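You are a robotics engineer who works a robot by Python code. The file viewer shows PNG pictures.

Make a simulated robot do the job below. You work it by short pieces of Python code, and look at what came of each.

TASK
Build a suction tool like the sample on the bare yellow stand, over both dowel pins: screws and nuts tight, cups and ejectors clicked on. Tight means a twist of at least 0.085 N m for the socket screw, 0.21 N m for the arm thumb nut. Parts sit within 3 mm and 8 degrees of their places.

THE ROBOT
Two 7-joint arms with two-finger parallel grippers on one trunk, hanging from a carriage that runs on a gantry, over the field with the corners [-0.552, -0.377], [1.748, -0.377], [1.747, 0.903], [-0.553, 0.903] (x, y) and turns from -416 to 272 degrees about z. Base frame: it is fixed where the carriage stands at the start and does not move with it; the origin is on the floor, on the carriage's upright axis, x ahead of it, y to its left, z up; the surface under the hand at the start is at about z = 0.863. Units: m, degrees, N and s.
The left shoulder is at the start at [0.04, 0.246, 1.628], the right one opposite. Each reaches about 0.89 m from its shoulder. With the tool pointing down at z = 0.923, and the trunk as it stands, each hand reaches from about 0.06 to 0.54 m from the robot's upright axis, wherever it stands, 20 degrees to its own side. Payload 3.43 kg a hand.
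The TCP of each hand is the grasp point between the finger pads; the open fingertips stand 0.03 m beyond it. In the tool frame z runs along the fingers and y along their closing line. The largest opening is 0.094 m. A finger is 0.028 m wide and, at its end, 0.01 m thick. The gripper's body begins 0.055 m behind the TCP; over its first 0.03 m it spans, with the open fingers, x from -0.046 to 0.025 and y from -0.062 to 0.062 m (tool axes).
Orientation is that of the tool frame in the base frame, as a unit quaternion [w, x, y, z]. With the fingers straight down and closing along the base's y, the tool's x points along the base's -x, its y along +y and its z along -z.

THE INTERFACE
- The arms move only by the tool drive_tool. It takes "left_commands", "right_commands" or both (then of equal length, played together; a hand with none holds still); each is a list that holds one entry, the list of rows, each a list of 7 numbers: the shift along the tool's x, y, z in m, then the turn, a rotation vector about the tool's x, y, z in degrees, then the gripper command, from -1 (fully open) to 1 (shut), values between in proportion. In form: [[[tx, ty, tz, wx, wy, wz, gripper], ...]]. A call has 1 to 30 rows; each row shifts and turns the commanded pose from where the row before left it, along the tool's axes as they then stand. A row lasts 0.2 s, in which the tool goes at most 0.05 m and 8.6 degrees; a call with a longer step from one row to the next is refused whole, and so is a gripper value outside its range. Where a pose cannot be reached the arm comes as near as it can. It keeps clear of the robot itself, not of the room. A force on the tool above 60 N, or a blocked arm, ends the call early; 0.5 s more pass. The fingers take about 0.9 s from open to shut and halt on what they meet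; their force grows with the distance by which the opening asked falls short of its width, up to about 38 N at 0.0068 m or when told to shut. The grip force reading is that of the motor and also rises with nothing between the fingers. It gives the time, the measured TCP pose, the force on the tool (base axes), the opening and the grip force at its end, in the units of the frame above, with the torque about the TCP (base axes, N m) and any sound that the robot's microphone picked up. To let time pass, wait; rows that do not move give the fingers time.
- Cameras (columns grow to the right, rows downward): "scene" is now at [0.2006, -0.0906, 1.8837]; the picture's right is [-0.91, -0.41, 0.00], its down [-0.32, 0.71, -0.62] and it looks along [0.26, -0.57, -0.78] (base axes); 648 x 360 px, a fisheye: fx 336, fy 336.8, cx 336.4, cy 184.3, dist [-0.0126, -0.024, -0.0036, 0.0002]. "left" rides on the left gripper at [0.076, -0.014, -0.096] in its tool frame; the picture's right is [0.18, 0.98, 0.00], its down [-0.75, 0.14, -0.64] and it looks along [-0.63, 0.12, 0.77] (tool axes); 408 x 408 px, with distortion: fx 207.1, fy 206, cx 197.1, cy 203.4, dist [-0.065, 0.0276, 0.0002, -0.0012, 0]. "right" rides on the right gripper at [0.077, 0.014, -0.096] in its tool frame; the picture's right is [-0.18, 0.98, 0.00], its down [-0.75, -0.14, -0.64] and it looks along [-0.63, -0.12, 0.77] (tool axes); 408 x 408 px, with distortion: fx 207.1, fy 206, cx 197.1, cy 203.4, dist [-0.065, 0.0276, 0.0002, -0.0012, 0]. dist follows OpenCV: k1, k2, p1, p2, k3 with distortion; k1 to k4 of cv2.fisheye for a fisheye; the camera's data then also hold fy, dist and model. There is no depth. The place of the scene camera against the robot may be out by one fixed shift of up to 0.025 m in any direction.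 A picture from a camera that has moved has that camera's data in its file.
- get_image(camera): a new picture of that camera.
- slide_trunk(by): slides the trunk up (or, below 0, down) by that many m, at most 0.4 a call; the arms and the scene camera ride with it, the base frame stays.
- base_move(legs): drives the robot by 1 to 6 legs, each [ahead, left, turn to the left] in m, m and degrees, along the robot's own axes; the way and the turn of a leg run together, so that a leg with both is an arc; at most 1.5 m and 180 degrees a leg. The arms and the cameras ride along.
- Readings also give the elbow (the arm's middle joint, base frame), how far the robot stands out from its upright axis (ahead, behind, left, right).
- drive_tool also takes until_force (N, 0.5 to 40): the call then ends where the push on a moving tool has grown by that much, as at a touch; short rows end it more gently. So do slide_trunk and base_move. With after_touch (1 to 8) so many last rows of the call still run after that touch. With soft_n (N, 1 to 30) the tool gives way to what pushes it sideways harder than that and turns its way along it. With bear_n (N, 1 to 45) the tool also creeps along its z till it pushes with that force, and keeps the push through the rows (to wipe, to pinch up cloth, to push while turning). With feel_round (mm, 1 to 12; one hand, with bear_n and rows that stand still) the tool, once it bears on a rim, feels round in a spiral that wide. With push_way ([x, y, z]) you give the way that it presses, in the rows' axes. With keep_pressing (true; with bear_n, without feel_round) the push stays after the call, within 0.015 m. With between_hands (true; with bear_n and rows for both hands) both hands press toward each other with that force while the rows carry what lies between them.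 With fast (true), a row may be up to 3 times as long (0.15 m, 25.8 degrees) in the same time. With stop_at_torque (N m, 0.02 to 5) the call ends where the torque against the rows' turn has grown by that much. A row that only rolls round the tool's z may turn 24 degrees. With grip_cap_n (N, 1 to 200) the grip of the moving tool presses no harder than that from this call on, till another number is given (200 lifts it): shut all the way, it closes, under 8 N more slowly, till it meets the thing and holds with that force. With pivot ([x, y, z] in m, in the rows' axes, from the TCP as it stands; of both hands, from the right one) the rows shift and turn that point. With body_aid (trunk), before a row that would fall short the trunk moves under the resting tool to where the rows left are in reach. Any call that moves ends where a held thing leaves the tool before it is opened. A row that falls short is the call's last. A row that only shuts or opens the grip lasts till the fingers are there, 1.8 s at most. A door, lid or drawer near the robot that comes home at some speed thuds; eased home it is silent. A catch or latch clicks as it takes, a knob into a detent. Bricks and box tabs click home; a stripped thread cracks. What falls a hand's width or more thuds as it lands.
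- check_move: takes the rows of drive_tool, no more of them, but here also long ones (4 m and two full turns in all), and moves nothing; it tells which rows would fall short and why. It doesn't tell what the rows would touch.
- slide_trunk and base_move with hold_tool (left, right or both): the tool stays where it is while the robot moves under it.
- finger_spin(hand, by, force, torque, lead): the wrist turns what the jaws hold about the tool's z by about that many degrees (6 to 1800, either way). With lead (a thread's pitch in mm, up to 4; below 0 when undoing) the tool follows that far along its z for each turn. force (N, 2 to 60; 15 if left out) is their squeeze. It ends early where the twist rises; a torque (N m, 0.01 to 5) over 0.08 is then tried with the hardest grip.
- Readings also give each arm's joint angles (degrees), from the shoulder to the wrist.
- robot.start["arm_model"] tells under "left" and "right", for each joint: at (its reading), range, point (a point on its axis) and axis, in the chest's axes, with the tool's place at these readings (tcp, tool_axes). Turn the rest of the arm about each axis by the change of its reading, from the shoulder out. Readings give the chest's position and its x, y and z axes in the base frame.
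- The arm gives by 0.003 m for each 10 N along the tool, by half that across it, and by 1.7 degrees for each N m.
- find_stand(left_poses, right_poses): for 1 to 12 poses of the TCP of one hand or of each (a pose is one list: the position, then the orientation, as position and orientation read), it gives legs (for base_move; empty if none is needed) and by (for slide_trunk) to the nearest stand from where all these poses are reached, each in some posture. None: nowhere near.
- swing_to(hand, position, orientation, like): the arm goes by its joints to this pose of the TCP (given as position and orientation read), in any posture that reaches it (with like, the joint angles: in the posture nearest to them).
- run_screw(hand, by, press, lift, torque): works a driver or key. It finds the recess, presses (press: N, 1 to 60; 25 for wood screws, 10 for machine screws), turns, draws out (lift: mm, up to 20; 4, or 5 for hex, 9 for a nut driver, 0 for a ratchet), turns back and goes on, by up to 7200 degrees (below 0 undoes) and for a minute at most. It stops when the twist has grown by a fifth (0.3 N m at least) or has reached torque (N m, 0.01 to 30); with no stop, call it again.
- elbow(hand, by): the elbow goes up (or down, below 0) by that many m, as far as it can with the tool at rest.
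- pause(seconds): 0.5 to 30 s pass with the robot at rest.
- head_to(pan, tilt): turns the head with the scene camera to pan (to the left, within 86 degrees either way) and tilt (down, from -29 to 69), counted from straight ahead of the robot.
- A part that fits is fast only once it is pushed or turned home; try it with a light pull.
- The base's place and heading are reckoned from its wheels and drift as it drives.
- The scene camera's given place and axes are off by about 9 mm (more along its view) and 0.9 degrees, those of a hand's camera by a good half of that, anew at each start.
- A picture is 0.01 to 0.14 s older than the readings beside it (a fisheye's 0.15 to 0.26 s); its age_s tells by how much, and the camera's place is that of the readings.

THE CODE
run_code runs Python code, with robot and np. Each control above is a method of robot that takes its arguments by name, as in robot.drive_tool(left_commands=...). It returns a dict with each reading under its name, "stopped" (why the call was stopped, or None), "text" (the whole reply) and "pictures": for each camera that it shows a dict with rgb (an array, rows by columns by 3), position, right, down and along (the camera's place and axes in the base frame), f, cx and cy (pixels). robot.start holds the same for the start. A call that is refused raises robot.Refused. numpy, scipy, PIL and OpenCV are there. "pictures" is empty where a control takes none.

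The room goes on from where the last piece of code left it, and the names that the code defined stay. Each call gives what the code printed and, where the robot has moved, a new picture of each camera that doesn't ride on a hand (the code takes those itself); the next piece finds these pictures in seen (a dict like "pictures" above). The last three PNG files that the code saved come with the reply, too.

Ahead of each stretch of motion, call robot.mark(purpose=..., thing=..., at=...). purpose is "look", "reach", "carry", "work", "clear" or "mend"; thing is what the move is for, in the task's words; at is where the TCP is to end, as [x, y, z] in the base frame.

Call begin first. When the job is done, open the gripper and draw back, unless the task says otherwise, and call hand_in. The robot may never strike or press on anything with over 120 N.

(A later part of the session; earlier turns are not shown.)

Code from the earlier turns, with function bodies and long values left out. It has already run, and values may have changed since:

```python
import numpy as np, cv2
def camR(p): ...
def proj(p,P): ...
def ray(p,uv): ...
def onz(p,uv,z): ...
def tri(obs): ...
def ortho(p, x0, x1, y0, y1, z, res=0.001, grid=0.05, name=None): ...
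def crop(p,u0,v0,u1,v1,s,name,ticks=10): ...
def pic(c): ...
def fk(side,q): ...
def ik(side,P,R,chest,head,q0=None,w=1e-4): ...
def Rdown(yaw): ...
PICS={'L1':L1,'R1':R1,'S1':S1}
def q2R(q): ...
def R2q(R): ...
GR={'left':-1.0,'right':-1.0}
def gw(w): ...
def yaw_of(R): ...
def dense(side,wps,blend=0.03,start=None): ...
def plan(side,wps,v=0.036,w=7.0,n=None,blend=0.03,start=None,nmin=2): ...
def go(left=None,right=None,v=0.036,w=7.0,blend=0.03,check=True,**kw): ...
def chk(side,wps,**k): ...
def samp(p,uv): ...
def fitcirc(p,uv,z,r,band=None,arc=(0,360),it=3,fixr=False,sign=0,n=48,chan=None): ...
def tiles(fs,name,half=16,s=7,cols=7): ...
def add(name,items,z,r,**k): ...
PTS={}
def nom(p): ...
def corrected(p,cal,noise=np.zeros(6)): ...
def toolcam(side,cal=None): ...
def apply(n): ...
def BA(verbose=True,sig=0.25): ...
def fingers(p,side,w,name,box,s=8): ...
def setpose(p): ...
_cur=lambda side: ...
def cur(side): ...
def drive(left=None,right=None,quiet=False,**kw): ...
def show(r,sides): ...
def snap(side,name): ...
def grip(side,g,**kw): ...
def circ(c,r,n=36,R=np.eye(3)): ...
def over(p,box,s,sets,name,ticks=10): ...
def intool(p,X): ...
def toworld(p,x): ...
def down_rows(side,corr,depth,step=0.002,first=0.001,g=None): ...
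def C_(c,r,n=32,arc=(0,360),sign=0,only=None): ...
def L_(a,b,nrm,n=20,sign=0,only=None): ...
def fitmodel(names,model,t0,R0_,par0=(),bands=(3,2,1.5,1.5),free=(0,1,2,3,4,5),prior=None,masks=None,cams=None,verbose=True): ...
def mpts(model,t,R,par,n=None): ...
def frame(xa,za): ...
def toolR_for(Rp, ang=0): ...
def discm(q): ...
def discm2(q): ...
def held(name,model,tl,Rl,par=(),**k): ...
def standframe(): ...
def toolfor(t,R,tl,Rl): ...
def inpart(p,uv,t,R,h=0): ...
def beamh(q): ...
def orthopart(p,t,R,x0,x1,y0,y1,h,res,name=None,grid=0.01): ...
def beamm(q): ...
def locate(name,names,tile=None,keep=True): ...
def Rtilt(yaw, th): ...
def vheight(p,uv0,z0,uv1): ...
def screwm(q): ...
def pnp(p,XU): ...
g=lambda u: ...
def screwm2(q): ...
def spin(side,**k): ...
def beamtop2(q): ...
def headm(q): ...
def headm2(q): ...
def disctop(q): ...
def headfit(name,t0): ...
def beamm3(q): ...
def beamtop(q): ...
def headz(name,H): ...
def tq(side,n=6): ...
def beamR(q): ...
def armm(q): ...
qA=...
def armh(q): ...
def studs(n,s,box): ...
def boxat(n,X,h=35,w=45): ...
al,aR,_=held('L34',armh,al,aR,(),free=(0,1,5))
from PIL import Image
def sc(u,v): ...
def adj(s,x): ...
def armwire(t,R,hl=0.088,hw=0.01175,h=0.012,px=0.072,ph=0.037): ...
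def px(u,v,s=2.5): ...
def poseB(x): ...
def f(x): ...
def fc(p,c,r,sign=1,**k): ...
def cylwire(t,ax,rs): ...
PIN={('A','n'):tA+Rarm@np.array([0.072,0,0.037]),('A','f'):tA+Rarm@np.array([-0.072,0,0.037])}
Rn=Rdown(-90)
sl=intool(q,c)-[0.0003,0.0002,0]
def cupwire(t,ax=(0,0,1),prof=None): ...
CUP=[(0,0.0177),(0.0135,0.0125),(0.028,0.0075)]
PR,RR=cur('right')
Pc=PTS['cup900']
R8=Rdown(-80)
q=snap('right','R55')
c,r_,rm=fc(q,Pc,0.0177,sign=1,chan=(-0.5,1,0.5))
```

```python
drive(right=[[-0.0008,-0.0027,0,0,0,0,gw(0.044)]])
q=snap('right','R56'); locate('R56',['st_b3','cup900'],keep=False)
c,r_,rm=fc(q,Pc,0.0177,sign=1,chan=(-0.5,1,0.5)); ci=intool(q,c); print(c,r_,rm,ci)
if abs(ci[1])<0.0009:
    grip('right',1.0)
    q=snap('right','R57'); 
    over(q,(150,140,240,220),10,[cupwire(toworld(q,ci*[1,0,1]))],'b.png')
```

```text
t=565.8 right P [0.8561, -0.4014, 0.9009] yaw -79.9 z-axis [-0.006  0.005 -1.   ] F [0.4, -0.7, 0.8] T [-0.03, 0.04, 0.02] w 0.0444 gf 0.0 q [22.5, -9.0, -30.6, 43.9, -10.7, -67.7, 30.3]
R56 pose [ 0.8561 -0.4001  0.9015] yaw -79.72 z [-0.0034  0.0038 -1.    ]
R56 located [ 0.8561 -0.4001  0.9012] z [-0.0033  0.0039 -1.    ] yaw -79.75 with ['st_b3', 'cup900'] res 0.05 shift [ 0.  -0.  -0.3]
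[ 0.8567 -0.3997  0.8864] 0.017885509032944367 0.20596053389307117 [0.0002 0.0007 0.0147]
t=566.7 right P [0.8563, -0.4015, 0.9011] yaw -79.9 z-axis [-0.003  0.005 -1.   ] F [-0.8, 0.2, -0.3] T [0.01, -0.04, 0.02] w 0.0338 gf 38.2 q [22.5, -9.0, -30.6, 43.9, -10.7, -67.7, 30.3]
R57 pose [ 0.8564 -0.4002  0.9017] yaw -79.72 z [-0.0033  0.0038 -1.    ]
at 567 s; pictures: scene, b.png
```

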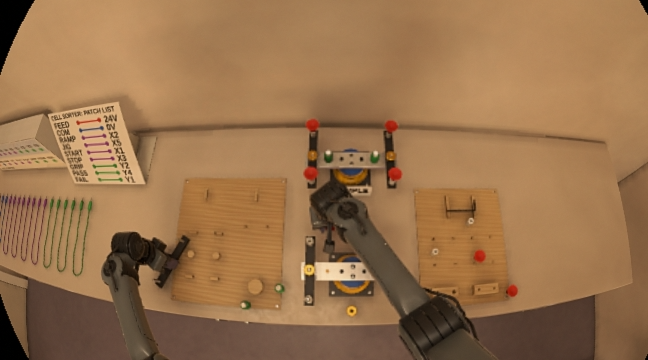

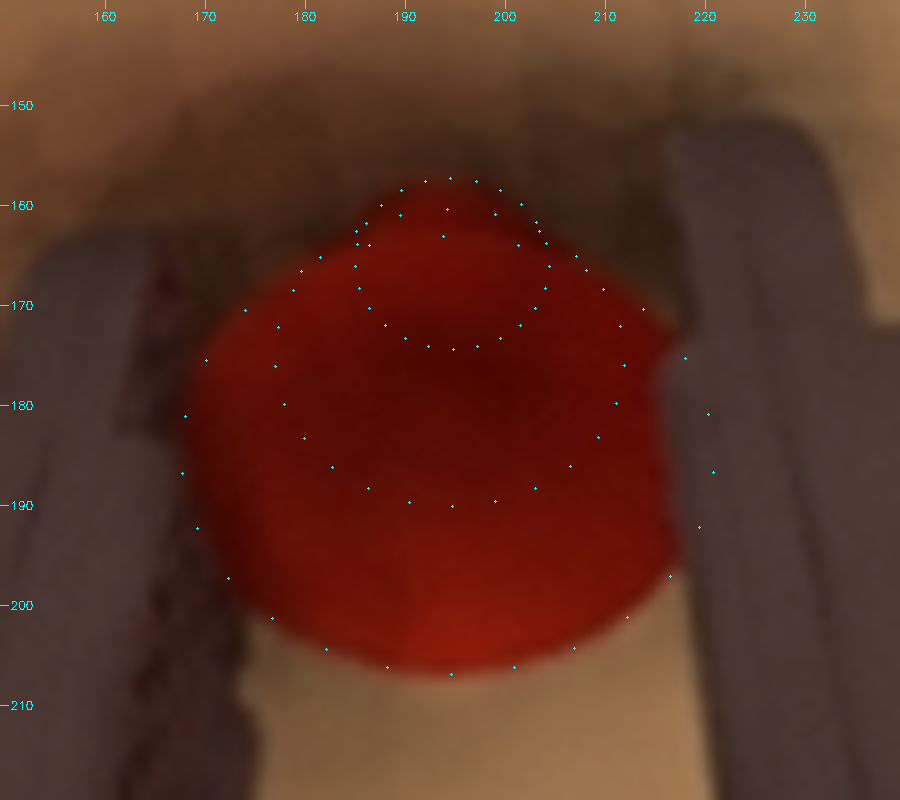

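```python
cl=np.array([0.0002,0.0001,0.0147]); cb=np.array([0.0002,-0.0003,0.0427])
Ph=PIN[('A','f')]+[0,0,0.004]-R8@cb
robot.mark(purpose='carry',thing='suction cup onto the far pin of the first arm',at=list(map(float,Ph-[0,0,0.015])))
PR,RR=cur('right')
go(right=[(np.array([PR[0],PR[1],1.04]),R8),(Ph+[0,0,0.012],R8),(Ph,R8)],blend=0.012)
q=snap('right','R58')
Image.fromarray(q['rgb']).resize((1020,1020),Image.LANCZOS).save('a.png')
locate('R58',['st_b2','st_b3','st_b4','nut1','cup790'],tile='t.png',keep=False)
c=toworld(q,cl); b=toworld(q,cb); ax=(c-b)/np.linalg.norm(c-b); print(b-PIN[('A','f')])
def pinwire(P): return np.vstack(cylwire(P,[0,0,1],[(0,0.0025),(0.002,0.004),(0.011,0.0082),(0.037,0.0082)]))
over(q,(155,125,235,215),10,[cupwire(c,ax),pinwire(PIN[('A','f')])],'b.png')
```

```text
t=568.8 right P [0.9057, -0.3387, 1.0285] yaw -80.3 z-axis [ 0.  0. -1.] F [-1.3, 0.0, 0.5] T [-0.01, 0.02, 0.07] w 0.0338 gf 38.9 q [9.2, -7.4, -35.3, 81.5, -11.8, -93.4, 37.2]
R58 pose [ 0.9049 -0.3385  1.0269] yaw -80.28 z [-0.0001  0.0006 -1.    ]
R58 located [ 0.9053 -0.3387  1.0269] z [ 0.0002  0.0004 -1.    ] yaw -80.26 with ['st_b3', 'cup790'] res 0.04 shift [ 0.4 -0.2  0.1]
[-0.001   0.0002  0.0029]
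at 569 s; pictures: scene, a.png, t.png, b.png
```

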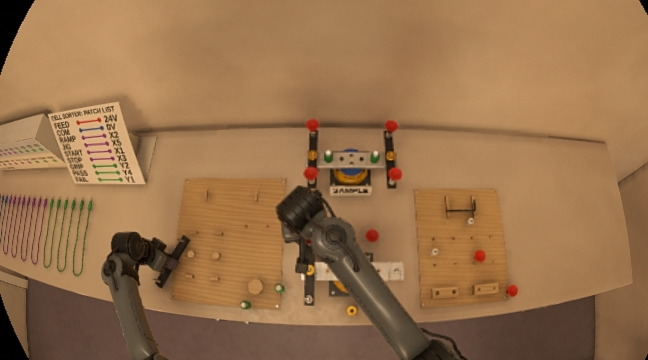

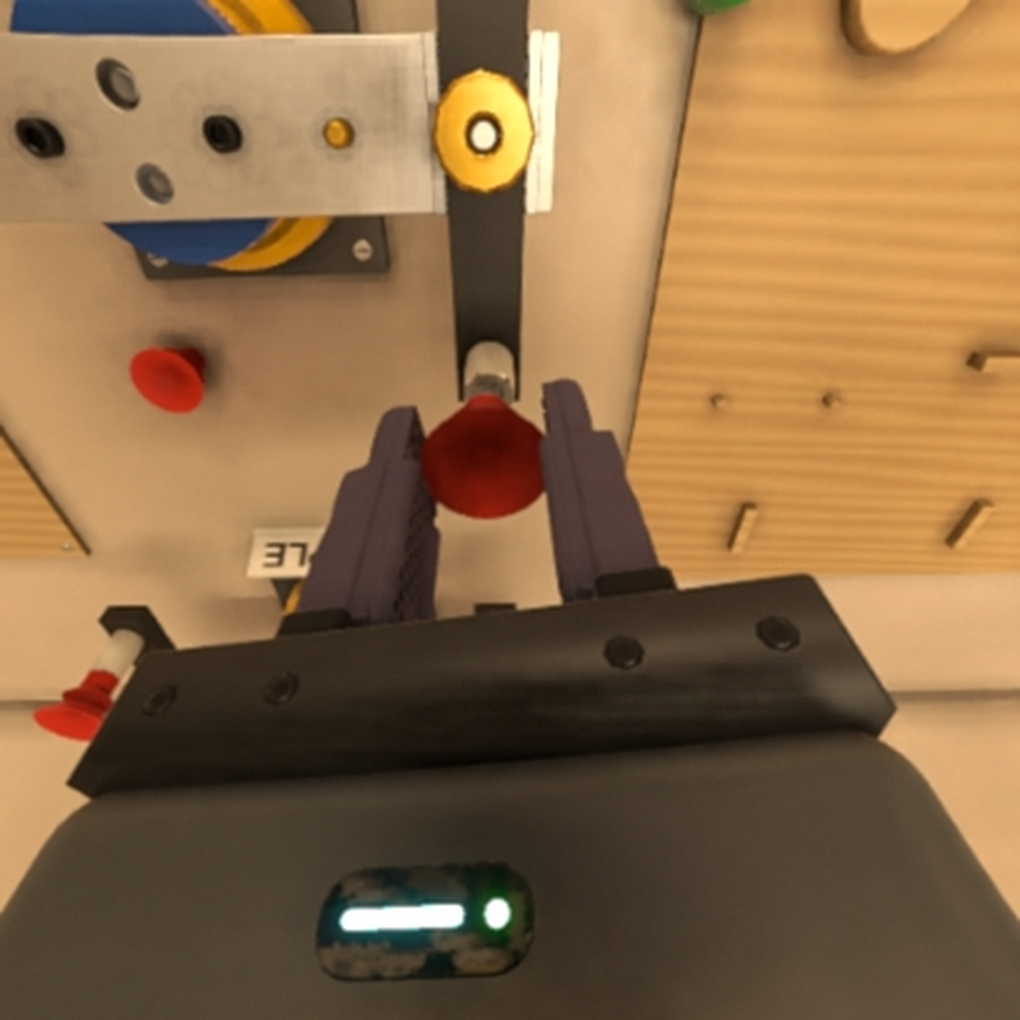

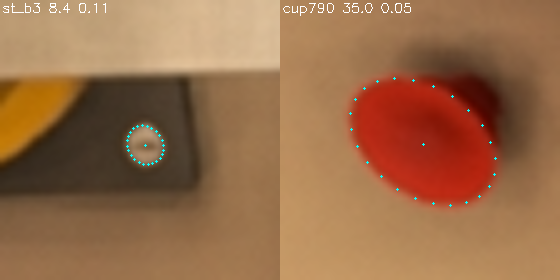

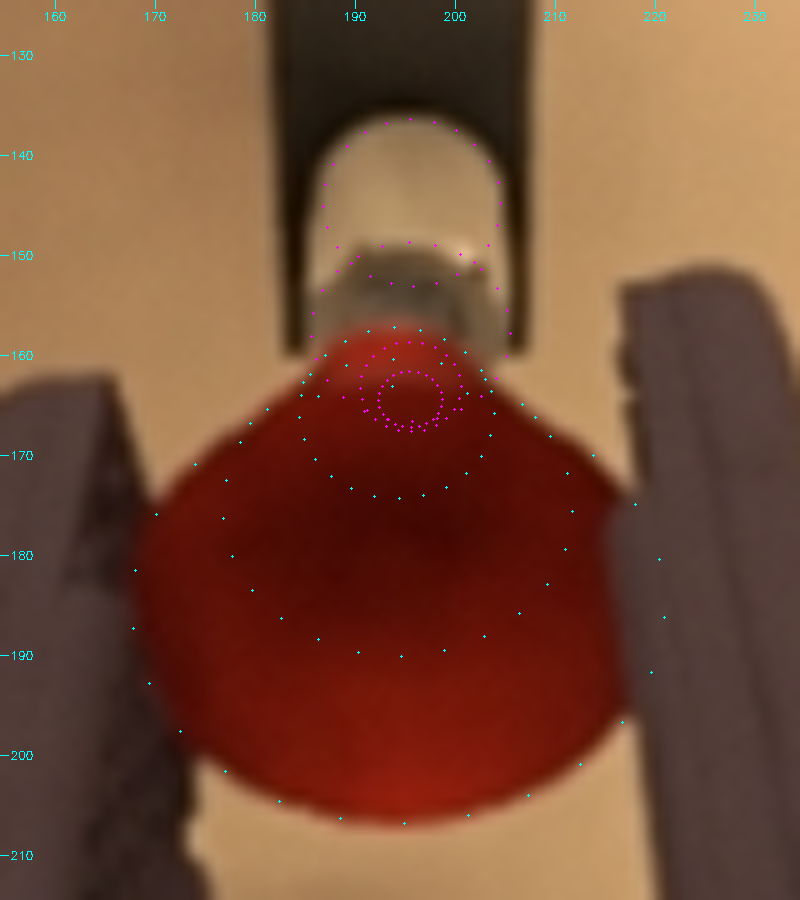

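```python
r=drive(right=down_rows('right',np.array([0.0008,-0.0003]),0.017,step=0.0015,first=0.0003),until_force=5)
print([l for l in r['text'].split('\n') if 'sound' in l or 'click' in l or 'hear' in l])
q=snap('right','R59')
locate('R59',['st_b3','cup790'],keep=False)
c=toworld(q,cl); b=toworld(q,cb); ax=(c-b)/np.linalg.norm(c-b); print(b-PIN[('A','f')])
over(q,(155,125,235,215),10,[cupwire(c,ax),pinwire(PIN[('A','f')])],'b.png')
```

```text
t=571.9 right P [0.9057, -0.3397, 1.0128] yaw -80.4 z-axis [ 0.01   0.002 -1.   ] F [-1.2, 1.5, 0.5] T [0.07, -0.3, -0.14] w 0.0338 gf 38.0 q [9.4, -7.5, -35.0, 79.0, -11.7, -90.7, 36.9]
  stopped: stopped in row 13 (right hand): the force on the tool changed by as much as was asked; the commanded pose now lies on the row's line, as far along as the tool got | ['heard: snap', "stopped in row 13 (right hand): the force on the tool changed by as much as was asked; the commanded pose now lies on the row's line, as far along as the tool got"]
['heard: snap']
R59 pose [ 0.9055 -0.3381  1.0136] yaw -80.43 z [ 0.0094  0.0006 -1.    ]
R59 located [ 0.906  -0.3387  1.013 ] z [ 0.0102  0.0004 -0.9999] yaw -80.37 with ['st_b3', 'cup790'] res 0.15 shift [ 0.3 -0.7 -0.7]
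[ 0.0001  0.0002 -0.011 ]
at 572 s; pictures: scene, b.png
```

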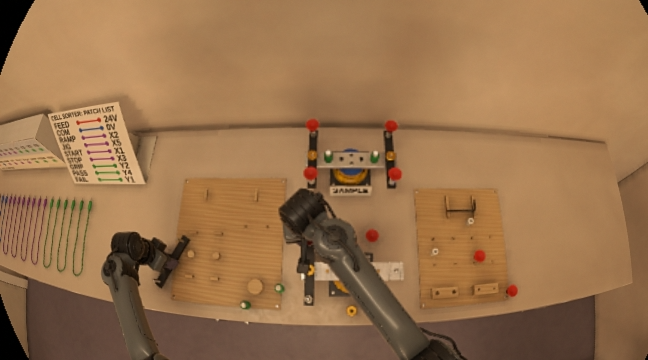

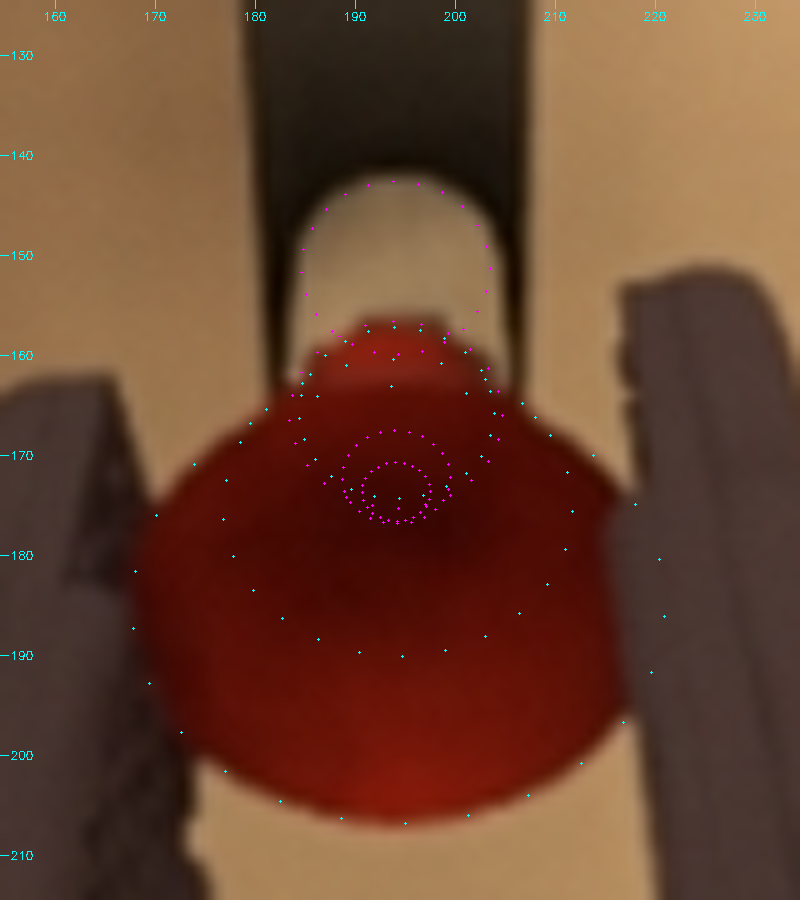

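```python
robot.mark(purpose='work',thing='suction cup, light pull check',at=[0.906,-0.3387,1.0142])
def pull(side,d=0.0014):
    g=GR[side]
    r=drive(**{side:[[0,0,-d/3,0,0,0,g]]*3+[[0,0,0,0,0,0,g]]*3})
    print([l for l in r['text'].split('\n') if 'mean force' in l and side in l or 'heard' in l]); return r
r=pull('right')
```

```text
t=573.1 right P [0.9058, -0.3397, 1.0128] yaw -80.3 z-axis [ 0.003  0.    -1.   ] F [-4.4, -1.9, -4.9] T [0.13, -0.62, -0.03] w 0.0338 gf 38.1 q [9.5, -7.3, -35.5, 78.9, -11.5, -90.8, 37.2]
['right_mean force: [-2.55, -1.86, -5.73]']
at 573 s; pictures: scene
```

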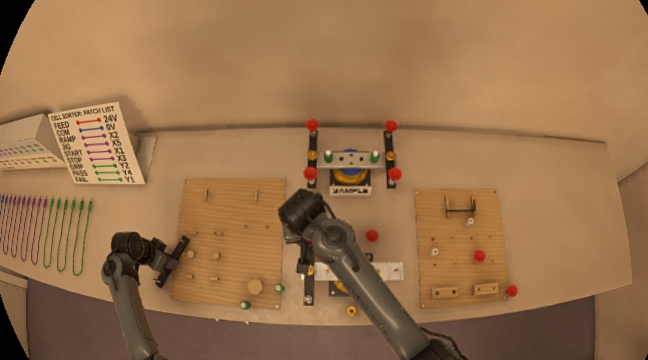

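```python
robot.mark(purpose='clear',thing='suction cup on the far pin',at=[0.906,-0.3387,1.045])
grip('right',gw(0.050))
PR,RR=cur('right'); Pc=PTS['cup790']
robot.mark(purpose='reach',thing='second red suction cup',at=[float(Pc[0]),float(Pc[1]),0.9014])
go(right=[(PR+[0,0,0.035],R8),(np.array([Pc[0]+0.04,Pc[1]+0.005,1.035]),R8),(np.array([Pc[0],Pc[1],0.97]),R8),(np.array([Pc[0],Pc[1],0.9014]),R8)],blend=0.012)
q=snap('right','R60')
Image.fromarray(q['rgb']).resize((1020,1020),Image.LANCZOS).save('a.png')
locate('R60',['st_b1','st_b3','cup790','sp_b'],tile='t.png',keep=False)
c,r_,rm=fc(q,Pc,0.0177,sign=1,chan=(-0.5,1,0.5)); ci=intool(q,c); print(c,r_,rm,ci)
```

```text
t=574.8 right P [0.9057, -0.3397, 1.0127] yaw -80.3 z-axis [ 0.006  0.    -1.   ] F [0.0, -0.8, 0.0] T [-0.01, 0.04, -0.01] w 0.05 gf 0.0 q [9.5, -7.3, -35.3, 79.0, -11.6, -90.8, 37.1]
t=577.2 right P [0.743, -0.3697, 0.9048] yaw -80.0 z-axis [-0.004 -0.002 -1.   ] F [0.7, -0.8, -0.4] T [0.02, 0.0, 0.02] w 0.05 gf 0.1 q [8.7, 1.1, -19.7, 66.5, -13.8, -73.9, 21.7]
R60 pose [ 0.7428 -0.3694  0.9044] yaw -79.90 z [-0.0046  0.0002 -1.    ]
R60 located [ 0.7428 -0.3696  0.9047] z [-0.0038  0.0002 -1.    ] yaw -79.94 with ['st_b1', 'st_b3', 'cup790'] res 0.13 shift [-0.1 -0.2  0.3]
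[ 0.7414 -0.3701  0.8867] 0.017774188597910842 0.20717847970385564 [-0.0002 -0.0013  0.0181]
at 577 s; pictures: scene, a.png, t.png
```

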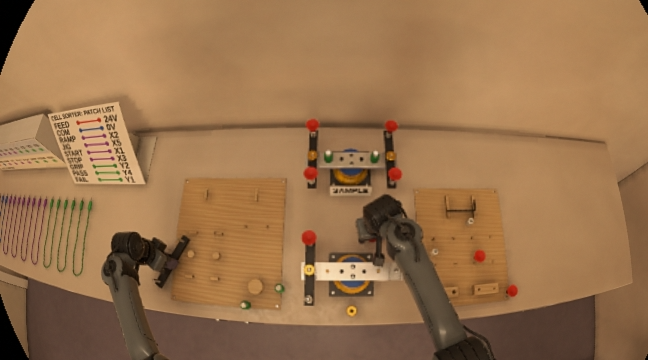

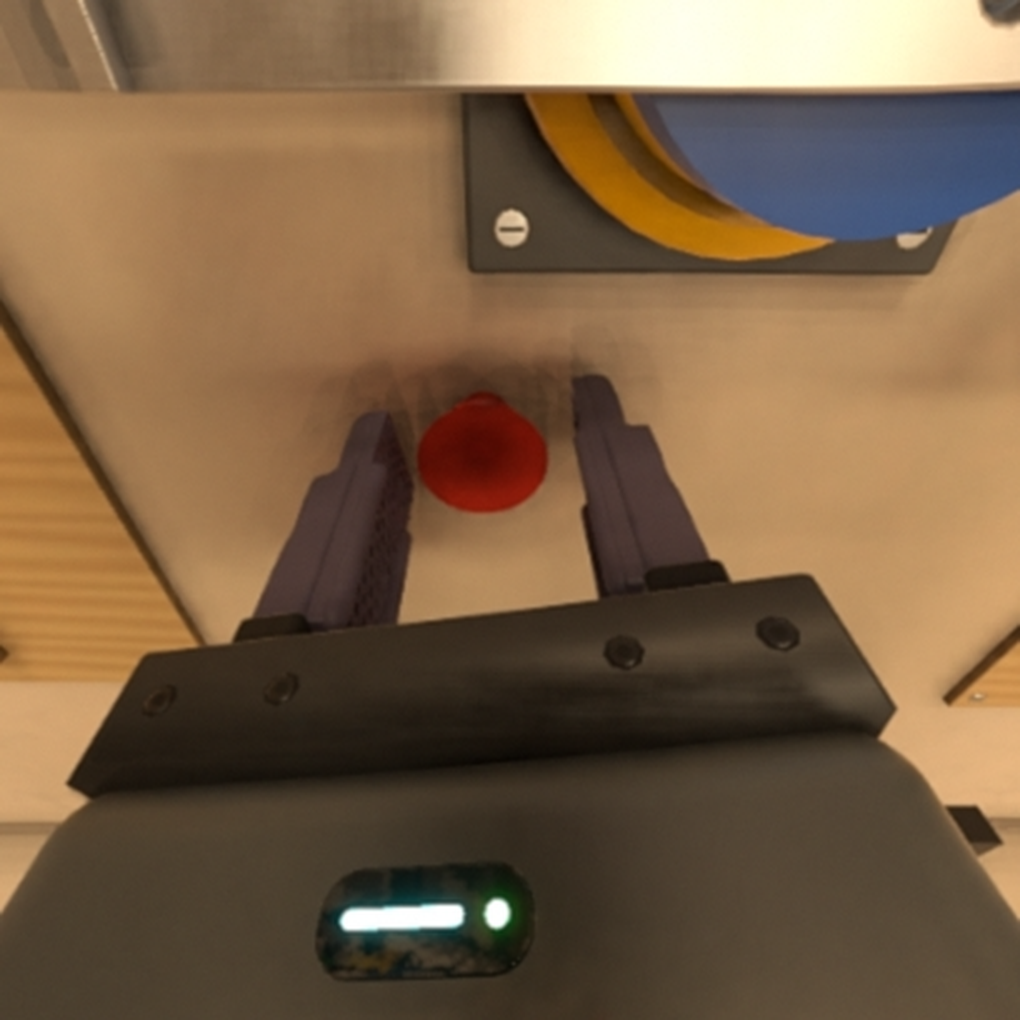

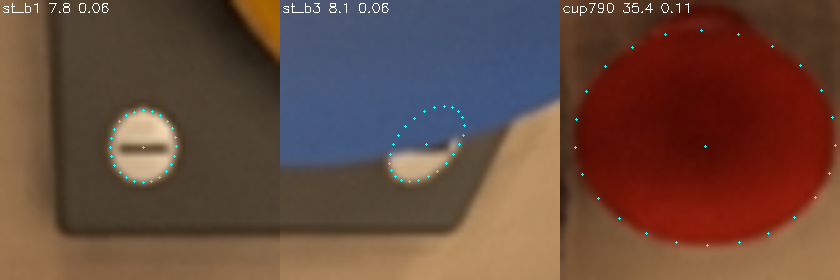

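```python
drive(right=[[-0.0002,-0.0012,0.003,0,0,0,gw(0.044)]])
q=snap('right','R61'); locate('R61',['st_b1','cup790'],keep=False)
c,r_,rm=fc(q,Pc,0.0177,sign=1,chan=(-0.5,1,0.5)); ci=intool(q,c); print(c,r_,rm,ci)
assert abs(ci[1])<0.0009
grip('right',1.0)
q=snap('right','R62')
cl=ci*[1,0,1]+[0,0.0001,0]; cb=cl+[0,ci[1]*0.5,0.028]
over(q,(150,140,240,220),10,[cupwire(toworld(q,cl))],'c.png')
Ph=PIN[('A','n')]+[0,0,0.004]-R8@cb
robot.mark(purpose='carry',thing='suction cup onto the near pin of the first arm',at=list(map(float,Ph-[0,0,0.015])))
PR,RR=cur('right')
go(right=[(np.array([PR[0],PR[1],1.0]),R8),(np.array([0.83,-0.25,1.04]),R8),(Ph+[-0.01,-0.005,0.01],R8),(Ph,R8)],blend=0.02)
q=snap('right','R63')
locate('R63',['st_b2','st_b4','nut1','sp_b'],tile='t.png',keep=False)
c=toworld(q,cl); b=toworld(q,cb); ax=(c-b)/np.linalg.norm(c-b); print(b-PIN[('A','n')])
over(q,(155,125,235,215),10,[cupwire(c,ax),pinwire(PIN[('A','n')])],'b.png')
```

```text
t=578.4 right P [0.7407, -0.3713, 0.9021] yaw -80.0 z-axis [-0.003 -0.003 -1.   ] F [0.9, -0.4, -0.2] T [0.02, 0.01, 0.0] w 0.0441 gf 0.0 q [8.9, 1.2, -19.7, 65.7, -13.7, -73.3, 21.6]
R61 pose [ 0.7403 -0.3707  0.9018] yaw -79.97 z [-0.0032 -0.0027 -1.    ]
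R61 located [ 0.7414 -0.3707  0.9017] z [-0.0028 -0.0027 -1.    ] yaw -79.94 with ['st_b1', 'cup790'] res 0.07 shift [ 1.  -0.1 -0.1]
[ 0.7414 -0.37    0.8867] 0.01775929960777486 0.20553442596971916 [0.0008 0.0002 0.015 ]
t=579.4 right P [0.7406, -0.3712, 0.902] yaw -80.0 z-axis [-0.003 -0.003 -1.   ] F [-0.6, 0.4, 0.7] T [0.0, -0.01, -0.01] w 0.0333 gf 37.7 q [8.9, 1.2, -19.7, 65.7, -13.7, -73.3, 21.6]
R62 pose [ 0.7402 -0.3706  0.9017] yaw -79.97 z [-0.0033 -0.0028 -1.    ]
t=582.0 right P [0.9071, -0.1957, 1.0282] yaw -79.9 z-axis [-0.002  0.004 -1.   ] F [0.1, 0.2, -0.1] T [-0.02, -0.01, 0.0] w 0.0333 gf 37.5 q [-4.5, 3.7, -49.5, 101.4, -9.3, -96.0, 47.9]
R63 pose [ 0.907  -0.1948  1.0275] yaw -79.88 z [-0.0032  0.0045 -1.    ]
R63 located [ 0.9066 -0.1954  1.0277] z [-0.0035  0.0038 -1.    ] yaw -79.89 with ['st_b2', 'st_b4'] res 0.08 shift [-0.3 -0.5  0.2]
[0.0001 0.0003 0.0034]
at 582 s; pictures: scene, c.png, t.png, b.png
```

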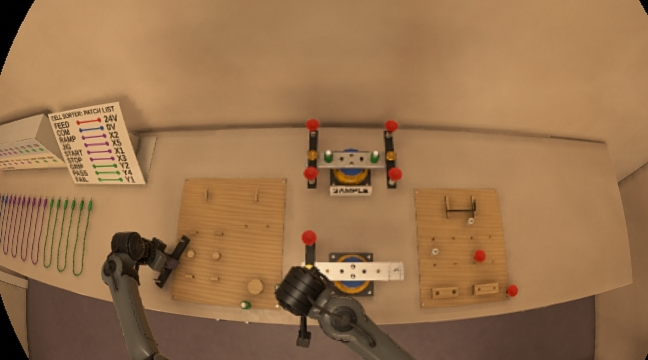

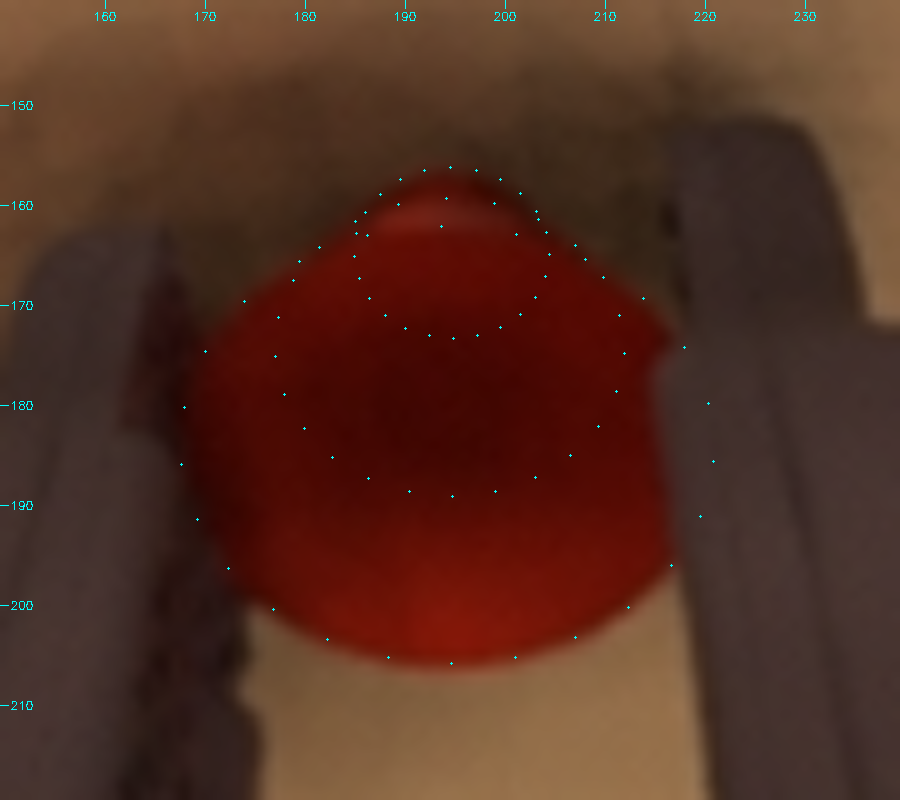

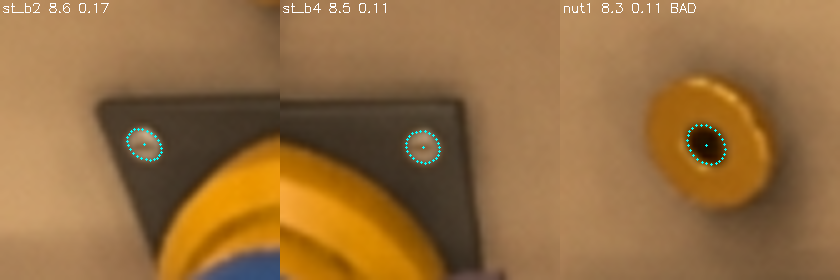

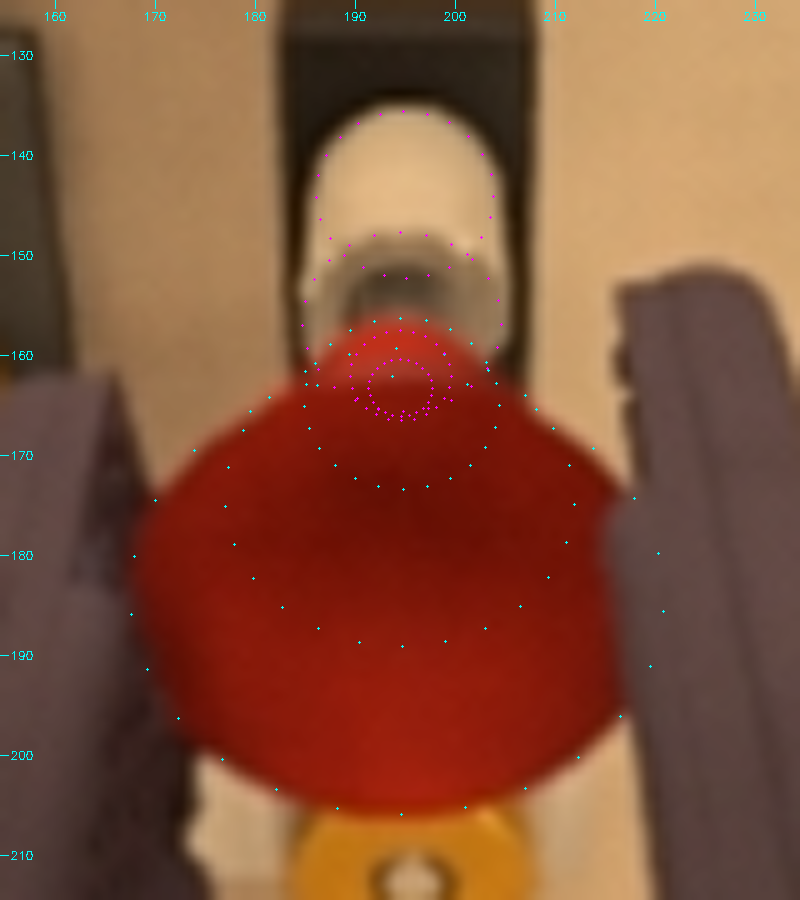

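```python
robot.mark(purpose='work',thing='suction cup, press on',at=[0.9066,-0.1954,1.013])
r=drive(right=down_rows('right',np.array([0.0002,-0.0001]),0.018,step=0.0015,first=0.0003),until_force=6)
heard=[l for l in r['text'].split('\n') if 'heard' in l]; print(heard)
q=snap('right','R64')
locate('R64',['st_b2','st_b4'],keep=False)
c=toworld(q,cl); b=toworld(q,cb); ax=(c-b)/np.linalg.norm(c-b); print(b-PIN[('A','n')])
over(q,(155,125,235,215),10,[cupwire(c,ax),pinwire(PIN[('A','n')])],'b.png')
if heard:
    robot.mark(purpose='work',thing='suction cup, light pull check',at=[0.9066,-0.1954,1.0142])
    pull('right',0.0012)
```

```text
t=585.2 right P [0.9057, -0.1972, 1.0125] yaw -79.9 z-axis [ 0.001  0.004 -1.   ] F [0.3, 0.5, 0.3] T [0.02, 0.0, 0.01] w 0.0333 gf 37.5 q [-4.1, 3.9, -49.9, 99.1, -9.1, -93.6, 48.1]
  stopped: stopped in row 13 (right hand): the force on the tool changed by as much as was asked; the commanded pose now lies on the row's line, as far along as the tool got | ['heard: snap', "stopped in row 13 (right hand): the force on the tool changed by as much as was asked; the commanded pose now lies on the row's line, as far along as the tool got"]
['heard: snap']
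R64 pose [ 0.9071 -0.1952  1.0137] yaw -79.97 z [-0.0021  0.0016 -1.    ]
R64 located [ 0.9071 -0.1954  1.0134] z [-0.0019  0.0015 -1.    ] yaw -79.96 with ['st_b2', 'st_b4'] res 0.09 shift [-0.1 -0.2 -0.3]
[ 0.0007  0.0002 -0.011 ]
t=586.5 right P [0.9057, -0.1972, 1.0125] yaw -79.9 z-axis [ 0.001  0.004 -1.   ] F [0.7, -0.2, -3.6] T [-0.03, -0.03, -0.02] w 0.0333 gf 36.8 q [-4.2, 3.9, -49.8, 99.1, -9.1, -93.6, 48.0]
['right_mean force: [0.04, -0.47, -3.43]']
at 587 s; pictures: scene, b.png
```

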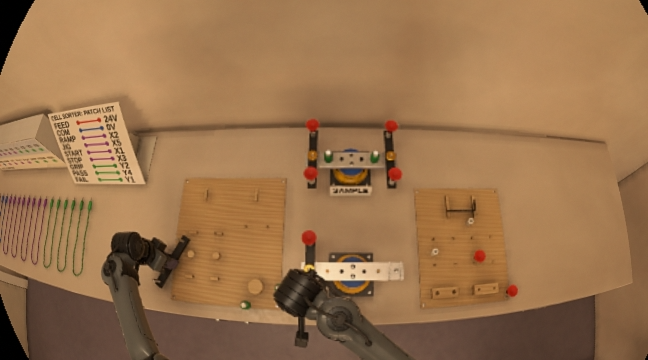

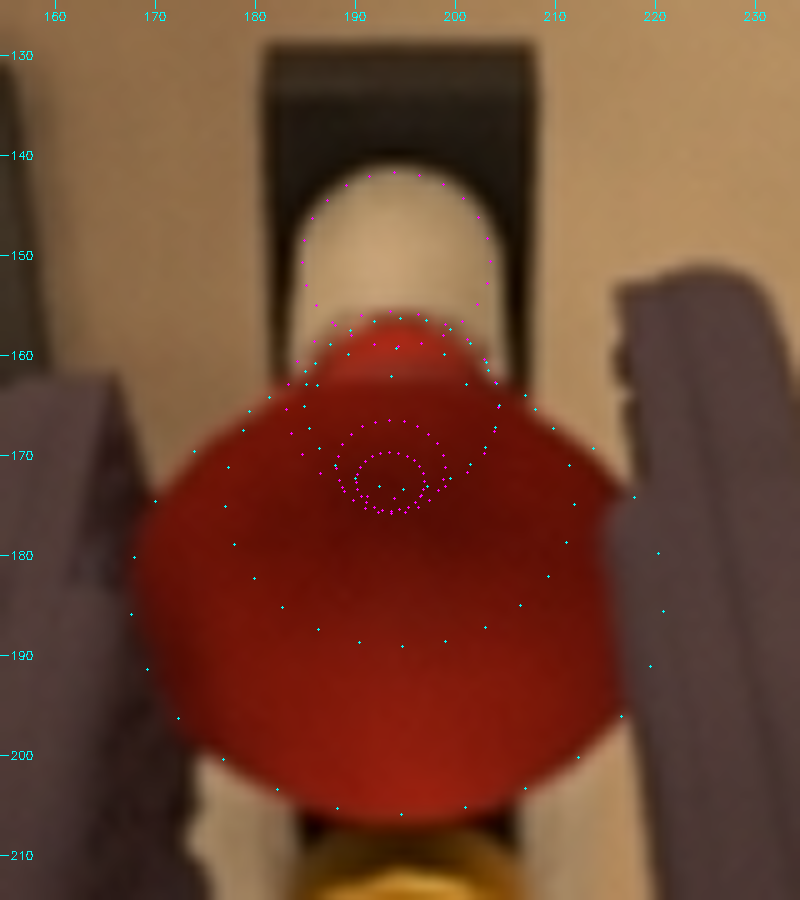

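```python
robot.mark(purpose='clear',thing='suction cup on the near pin',at=[0.9066,-0.1954,1.045])
grip('right',gw(0.046))
PR,RR=cur('right'); PL,RL=cur('left'); Pc=PTS['nut1']
robot.mark(purpose='reach',thing='second thumb nut (right hand); second arm toward the beam (left hand)',at=[float(Pc[0]),float(Pc[1]),0.8955])
wr=[(PR+[0,0,0.032],RR),(np.array([Pc[0]+0.01,Pc[1],1.04]),Rn,gw(0.042)),(np.array([Pc[0],Pc[1],0.97]),Rn),(np.array([Pc[0],Pc[1],0.8955]),Rn)]
wl=[(PL+[0.002,0,0.05],RL),(np.array([1.22,-0.27,0.99]),Rdown(-105)),(np.array([1.08,-0.268,1.0]),Rdown(-92))]
go(left=wl,right=wr,blend=0.012)
p=snap('left','L40'); q=snap('right','R65')
Image.fromarray(q['rgb']).resize((1020,1020),Image.LANCZOS).save('a.png')
Image.fromarray(p['rgb']).resize((1020,1020),Image.LANCZOS).save('b.png')
locate('R65',['st_b2','st_b4','nut1'],keep=False)
c,r_,rm=fc(q,Pc,0.0046); ci=intool(q,c); print(c,r_,rm,ci)
```

```text
t=587.3 right P [0.9061, -0.1961, 1.0155] yaw -80.0 z-axis [ 0.001  0.002 -1.   ] F [-0.5, -0.6, 0.7] T [0.01, 0.02, 0.0] w 0.0466 gf 0.0 q [-4.2, 3.9, -49.8, 99.4, -9.1, -94.0, 48.0]
t=589.8 left P [1.0811, -0.2669, 0.9996] yaw -92.1 z-axis [ 0.001  0.004 -1.   ] F [0.2, 0.2, -0.8] T [-0.01, -0.02, 0.02] w 0.0232 gf 38.3 q [-17.2, 0.4, -1.6, 107.3, -16.3, -90.3, 16.8]
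t=589.8 right P [0.7983, -0.1668, 0.8934] yaw -89.6 z-axis [-0.     0.003 -1.   ] F [-0.3, 0.7, 0.4] T [-0.03, 0.03, 0.0] w 0.0423 gf 0.0 q [-12.6, 13.2, -42.0, 90.9, -4.1, -72.8, 46.2]
L40 pose [ 1.0818 -0.2659  1.0007] yaw -92.18 z [ 0.0004  0.0046 -1.    ]
R65 pose [ 0.799  -0.1665  0.8948] yaw -89.58 z [ 0.0003  0.0003 -1.    ]
R65 located [ 0.7985 -0.166   0.8945] z [ 0.0001  0.0007 -1.    ] yaw -89.59 with ['nut1'] res 0.03 shift [-0.5  0.5 -0.3]
[ 0.7982 -0.167   0.8724] 0.0043349877665737864 0.22185851028207776 [-0.0011 -0.0003  0.0221]
at 590 s; pictures: scene, a.png, b.png
```

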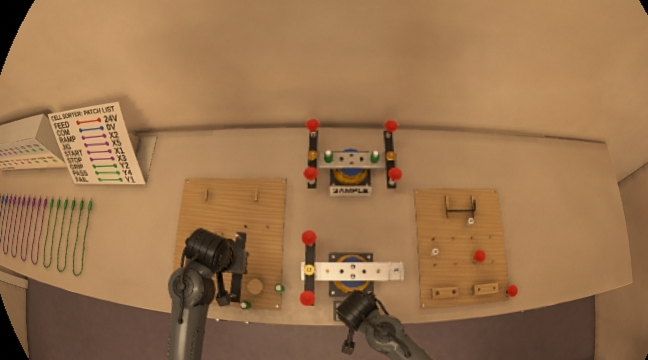

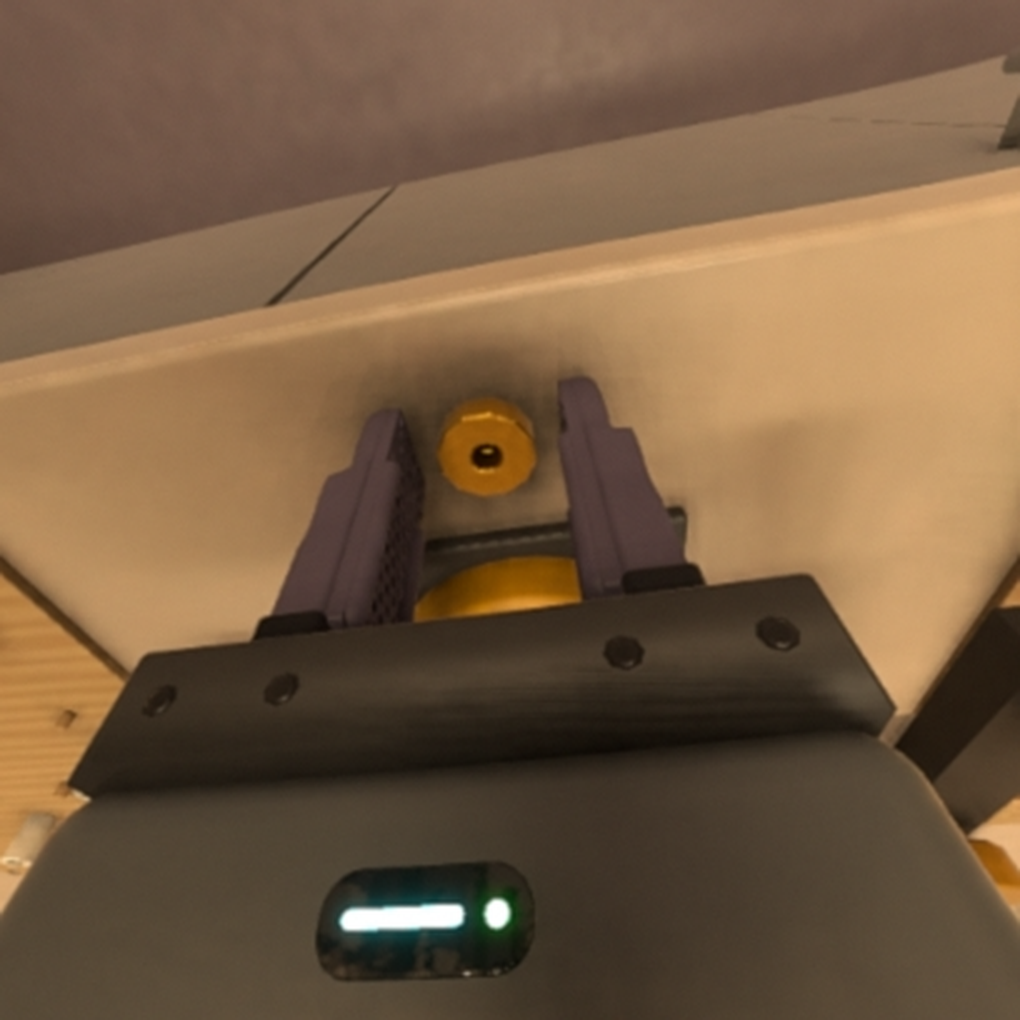

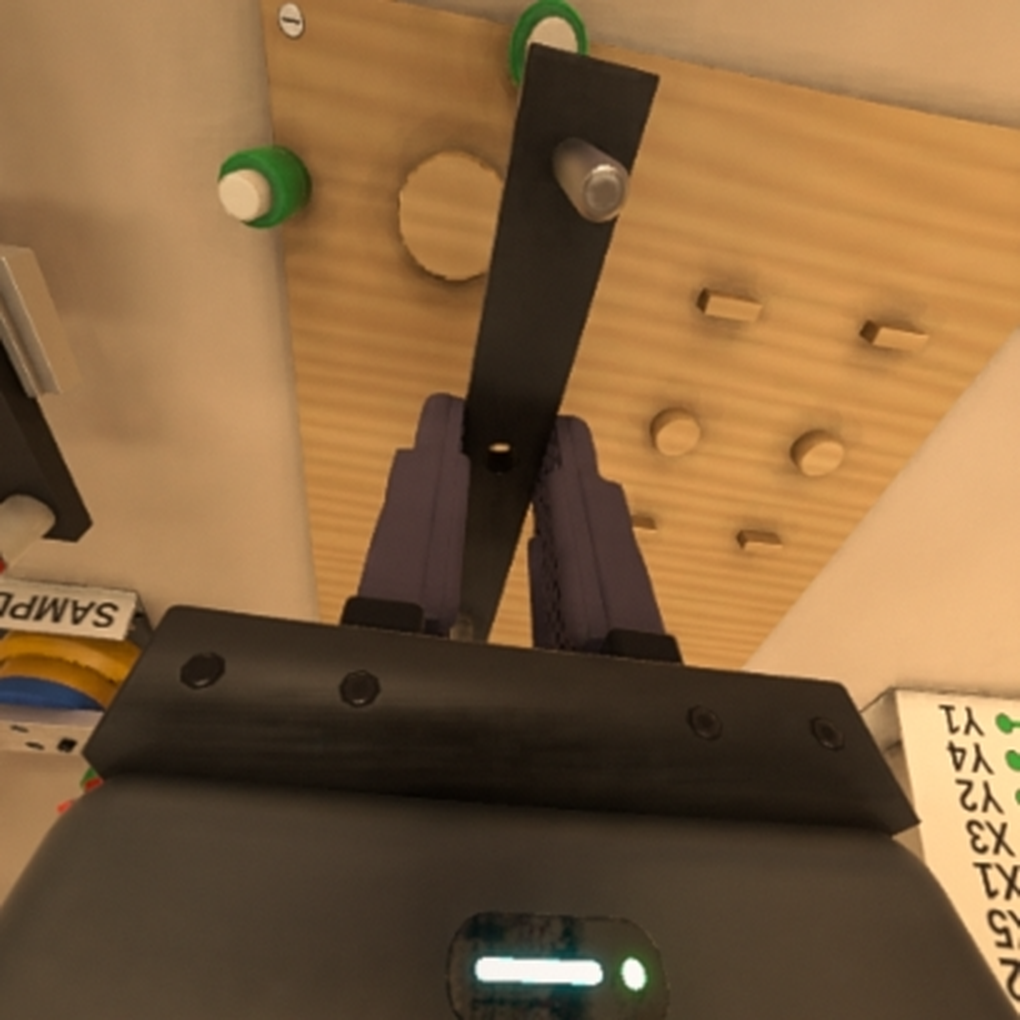

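```python
res={}
for nm in ('L35','L40'):
    o=held(nm,armh,al,aR,qA,free=(0,1,2,3,4,5)); res[nm]=o; print(nm,o)
def fit_ph(nm,tl,Rl):
    p=PICS[nm]; 
    return toworld(p,tl),p['TR']@Rl
t_,R_=fit_ph('L40',res['L40'][0],res['L40'][1])
over(PICS['L40'],(170,5,275,260),4,armwire(t_,R_,hl=0.0875),'a.png',ticks=20)
t_,R_=fit_ph('L35',al,aR)
over(PICS['L35'],(170,5,275,260),4,armwire(t_,R_,hl=0.0875),'b.png',ticks=20)
drive(right=[[-0.0009,-0.0003,0,0,0,0,gw(0.034)]],quiet=True)
grip('right',1.0)
q=snap('right','R66')
c,r_,rm=fc(q,toworld(q,[0,0,0.0221]),0.0044); nl=intool(q,c); print(nl,r_,rm)
over(q,(165,145,225,205),14,[circ(c,0.0043),circ(c,0.0135)],'c.png')
```

```text
L35 in tool [ 0.95  0.22 24.69] z [-0.0414 -0.0503 -0.9979] x [ 0.9991 -0.0048 -0.0412] par [0.0117 0.0124] | world [ 0.9072 -0.2672  0.9751] z [-0.0484 -0.0458  0.9978] ang 89.73
L35 (array([0.001 , 0.0002, 0.0247]), array([[ 0.9991, -0.0028, -0.0414],
       [-0.0048, -0.9987, -0.0503],
       [-0.0412,  0.0505, -0.9979]]), array([0.0117, 0.0124]))
L40 in tool [ 5.01 -0.61 17.31] z [-0.0014  0.1579 -0.9875] x [ 1.      0.0032 -0.0009] par [0.0117 0.0124] | world [ 1.0814 -0.2608  0.9834] z [ 0.1573 -0.012   0.9875] ang 87.64
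L40 (array([ 0.005 , -0.0006,  0.0173]), array([[ 1.    ,  0.003 , -0.0014],
       [ 0.0032, -0.9874,  0.1579],
       [-0.0009, -0.1579, -0.9875]]), array([0.0117, 0.0124]))
t=591.3 right P [0.7981, -0.1675, 0.8961] yaw -89.6 z-axis [-0.     0.003 -1.   ] F [0.2, -0.2, -1.3] T [0.02, 0.01, 0.01] w 0.026 gf 38.1 q [-12.5, 13.1, -41.9, 90.8, -4.1, -72.9, 46.1]
R66 pose [ 0.7978 -0.1664  0.8955] yaw -89.44 z [-0.0018  0.0034 -1.    ]
[0.0001 0.     0.0221] 0.004221787508436152 0.29643207075244227
at 591 s; pictures: scene, a.png, b.png, c.png
```

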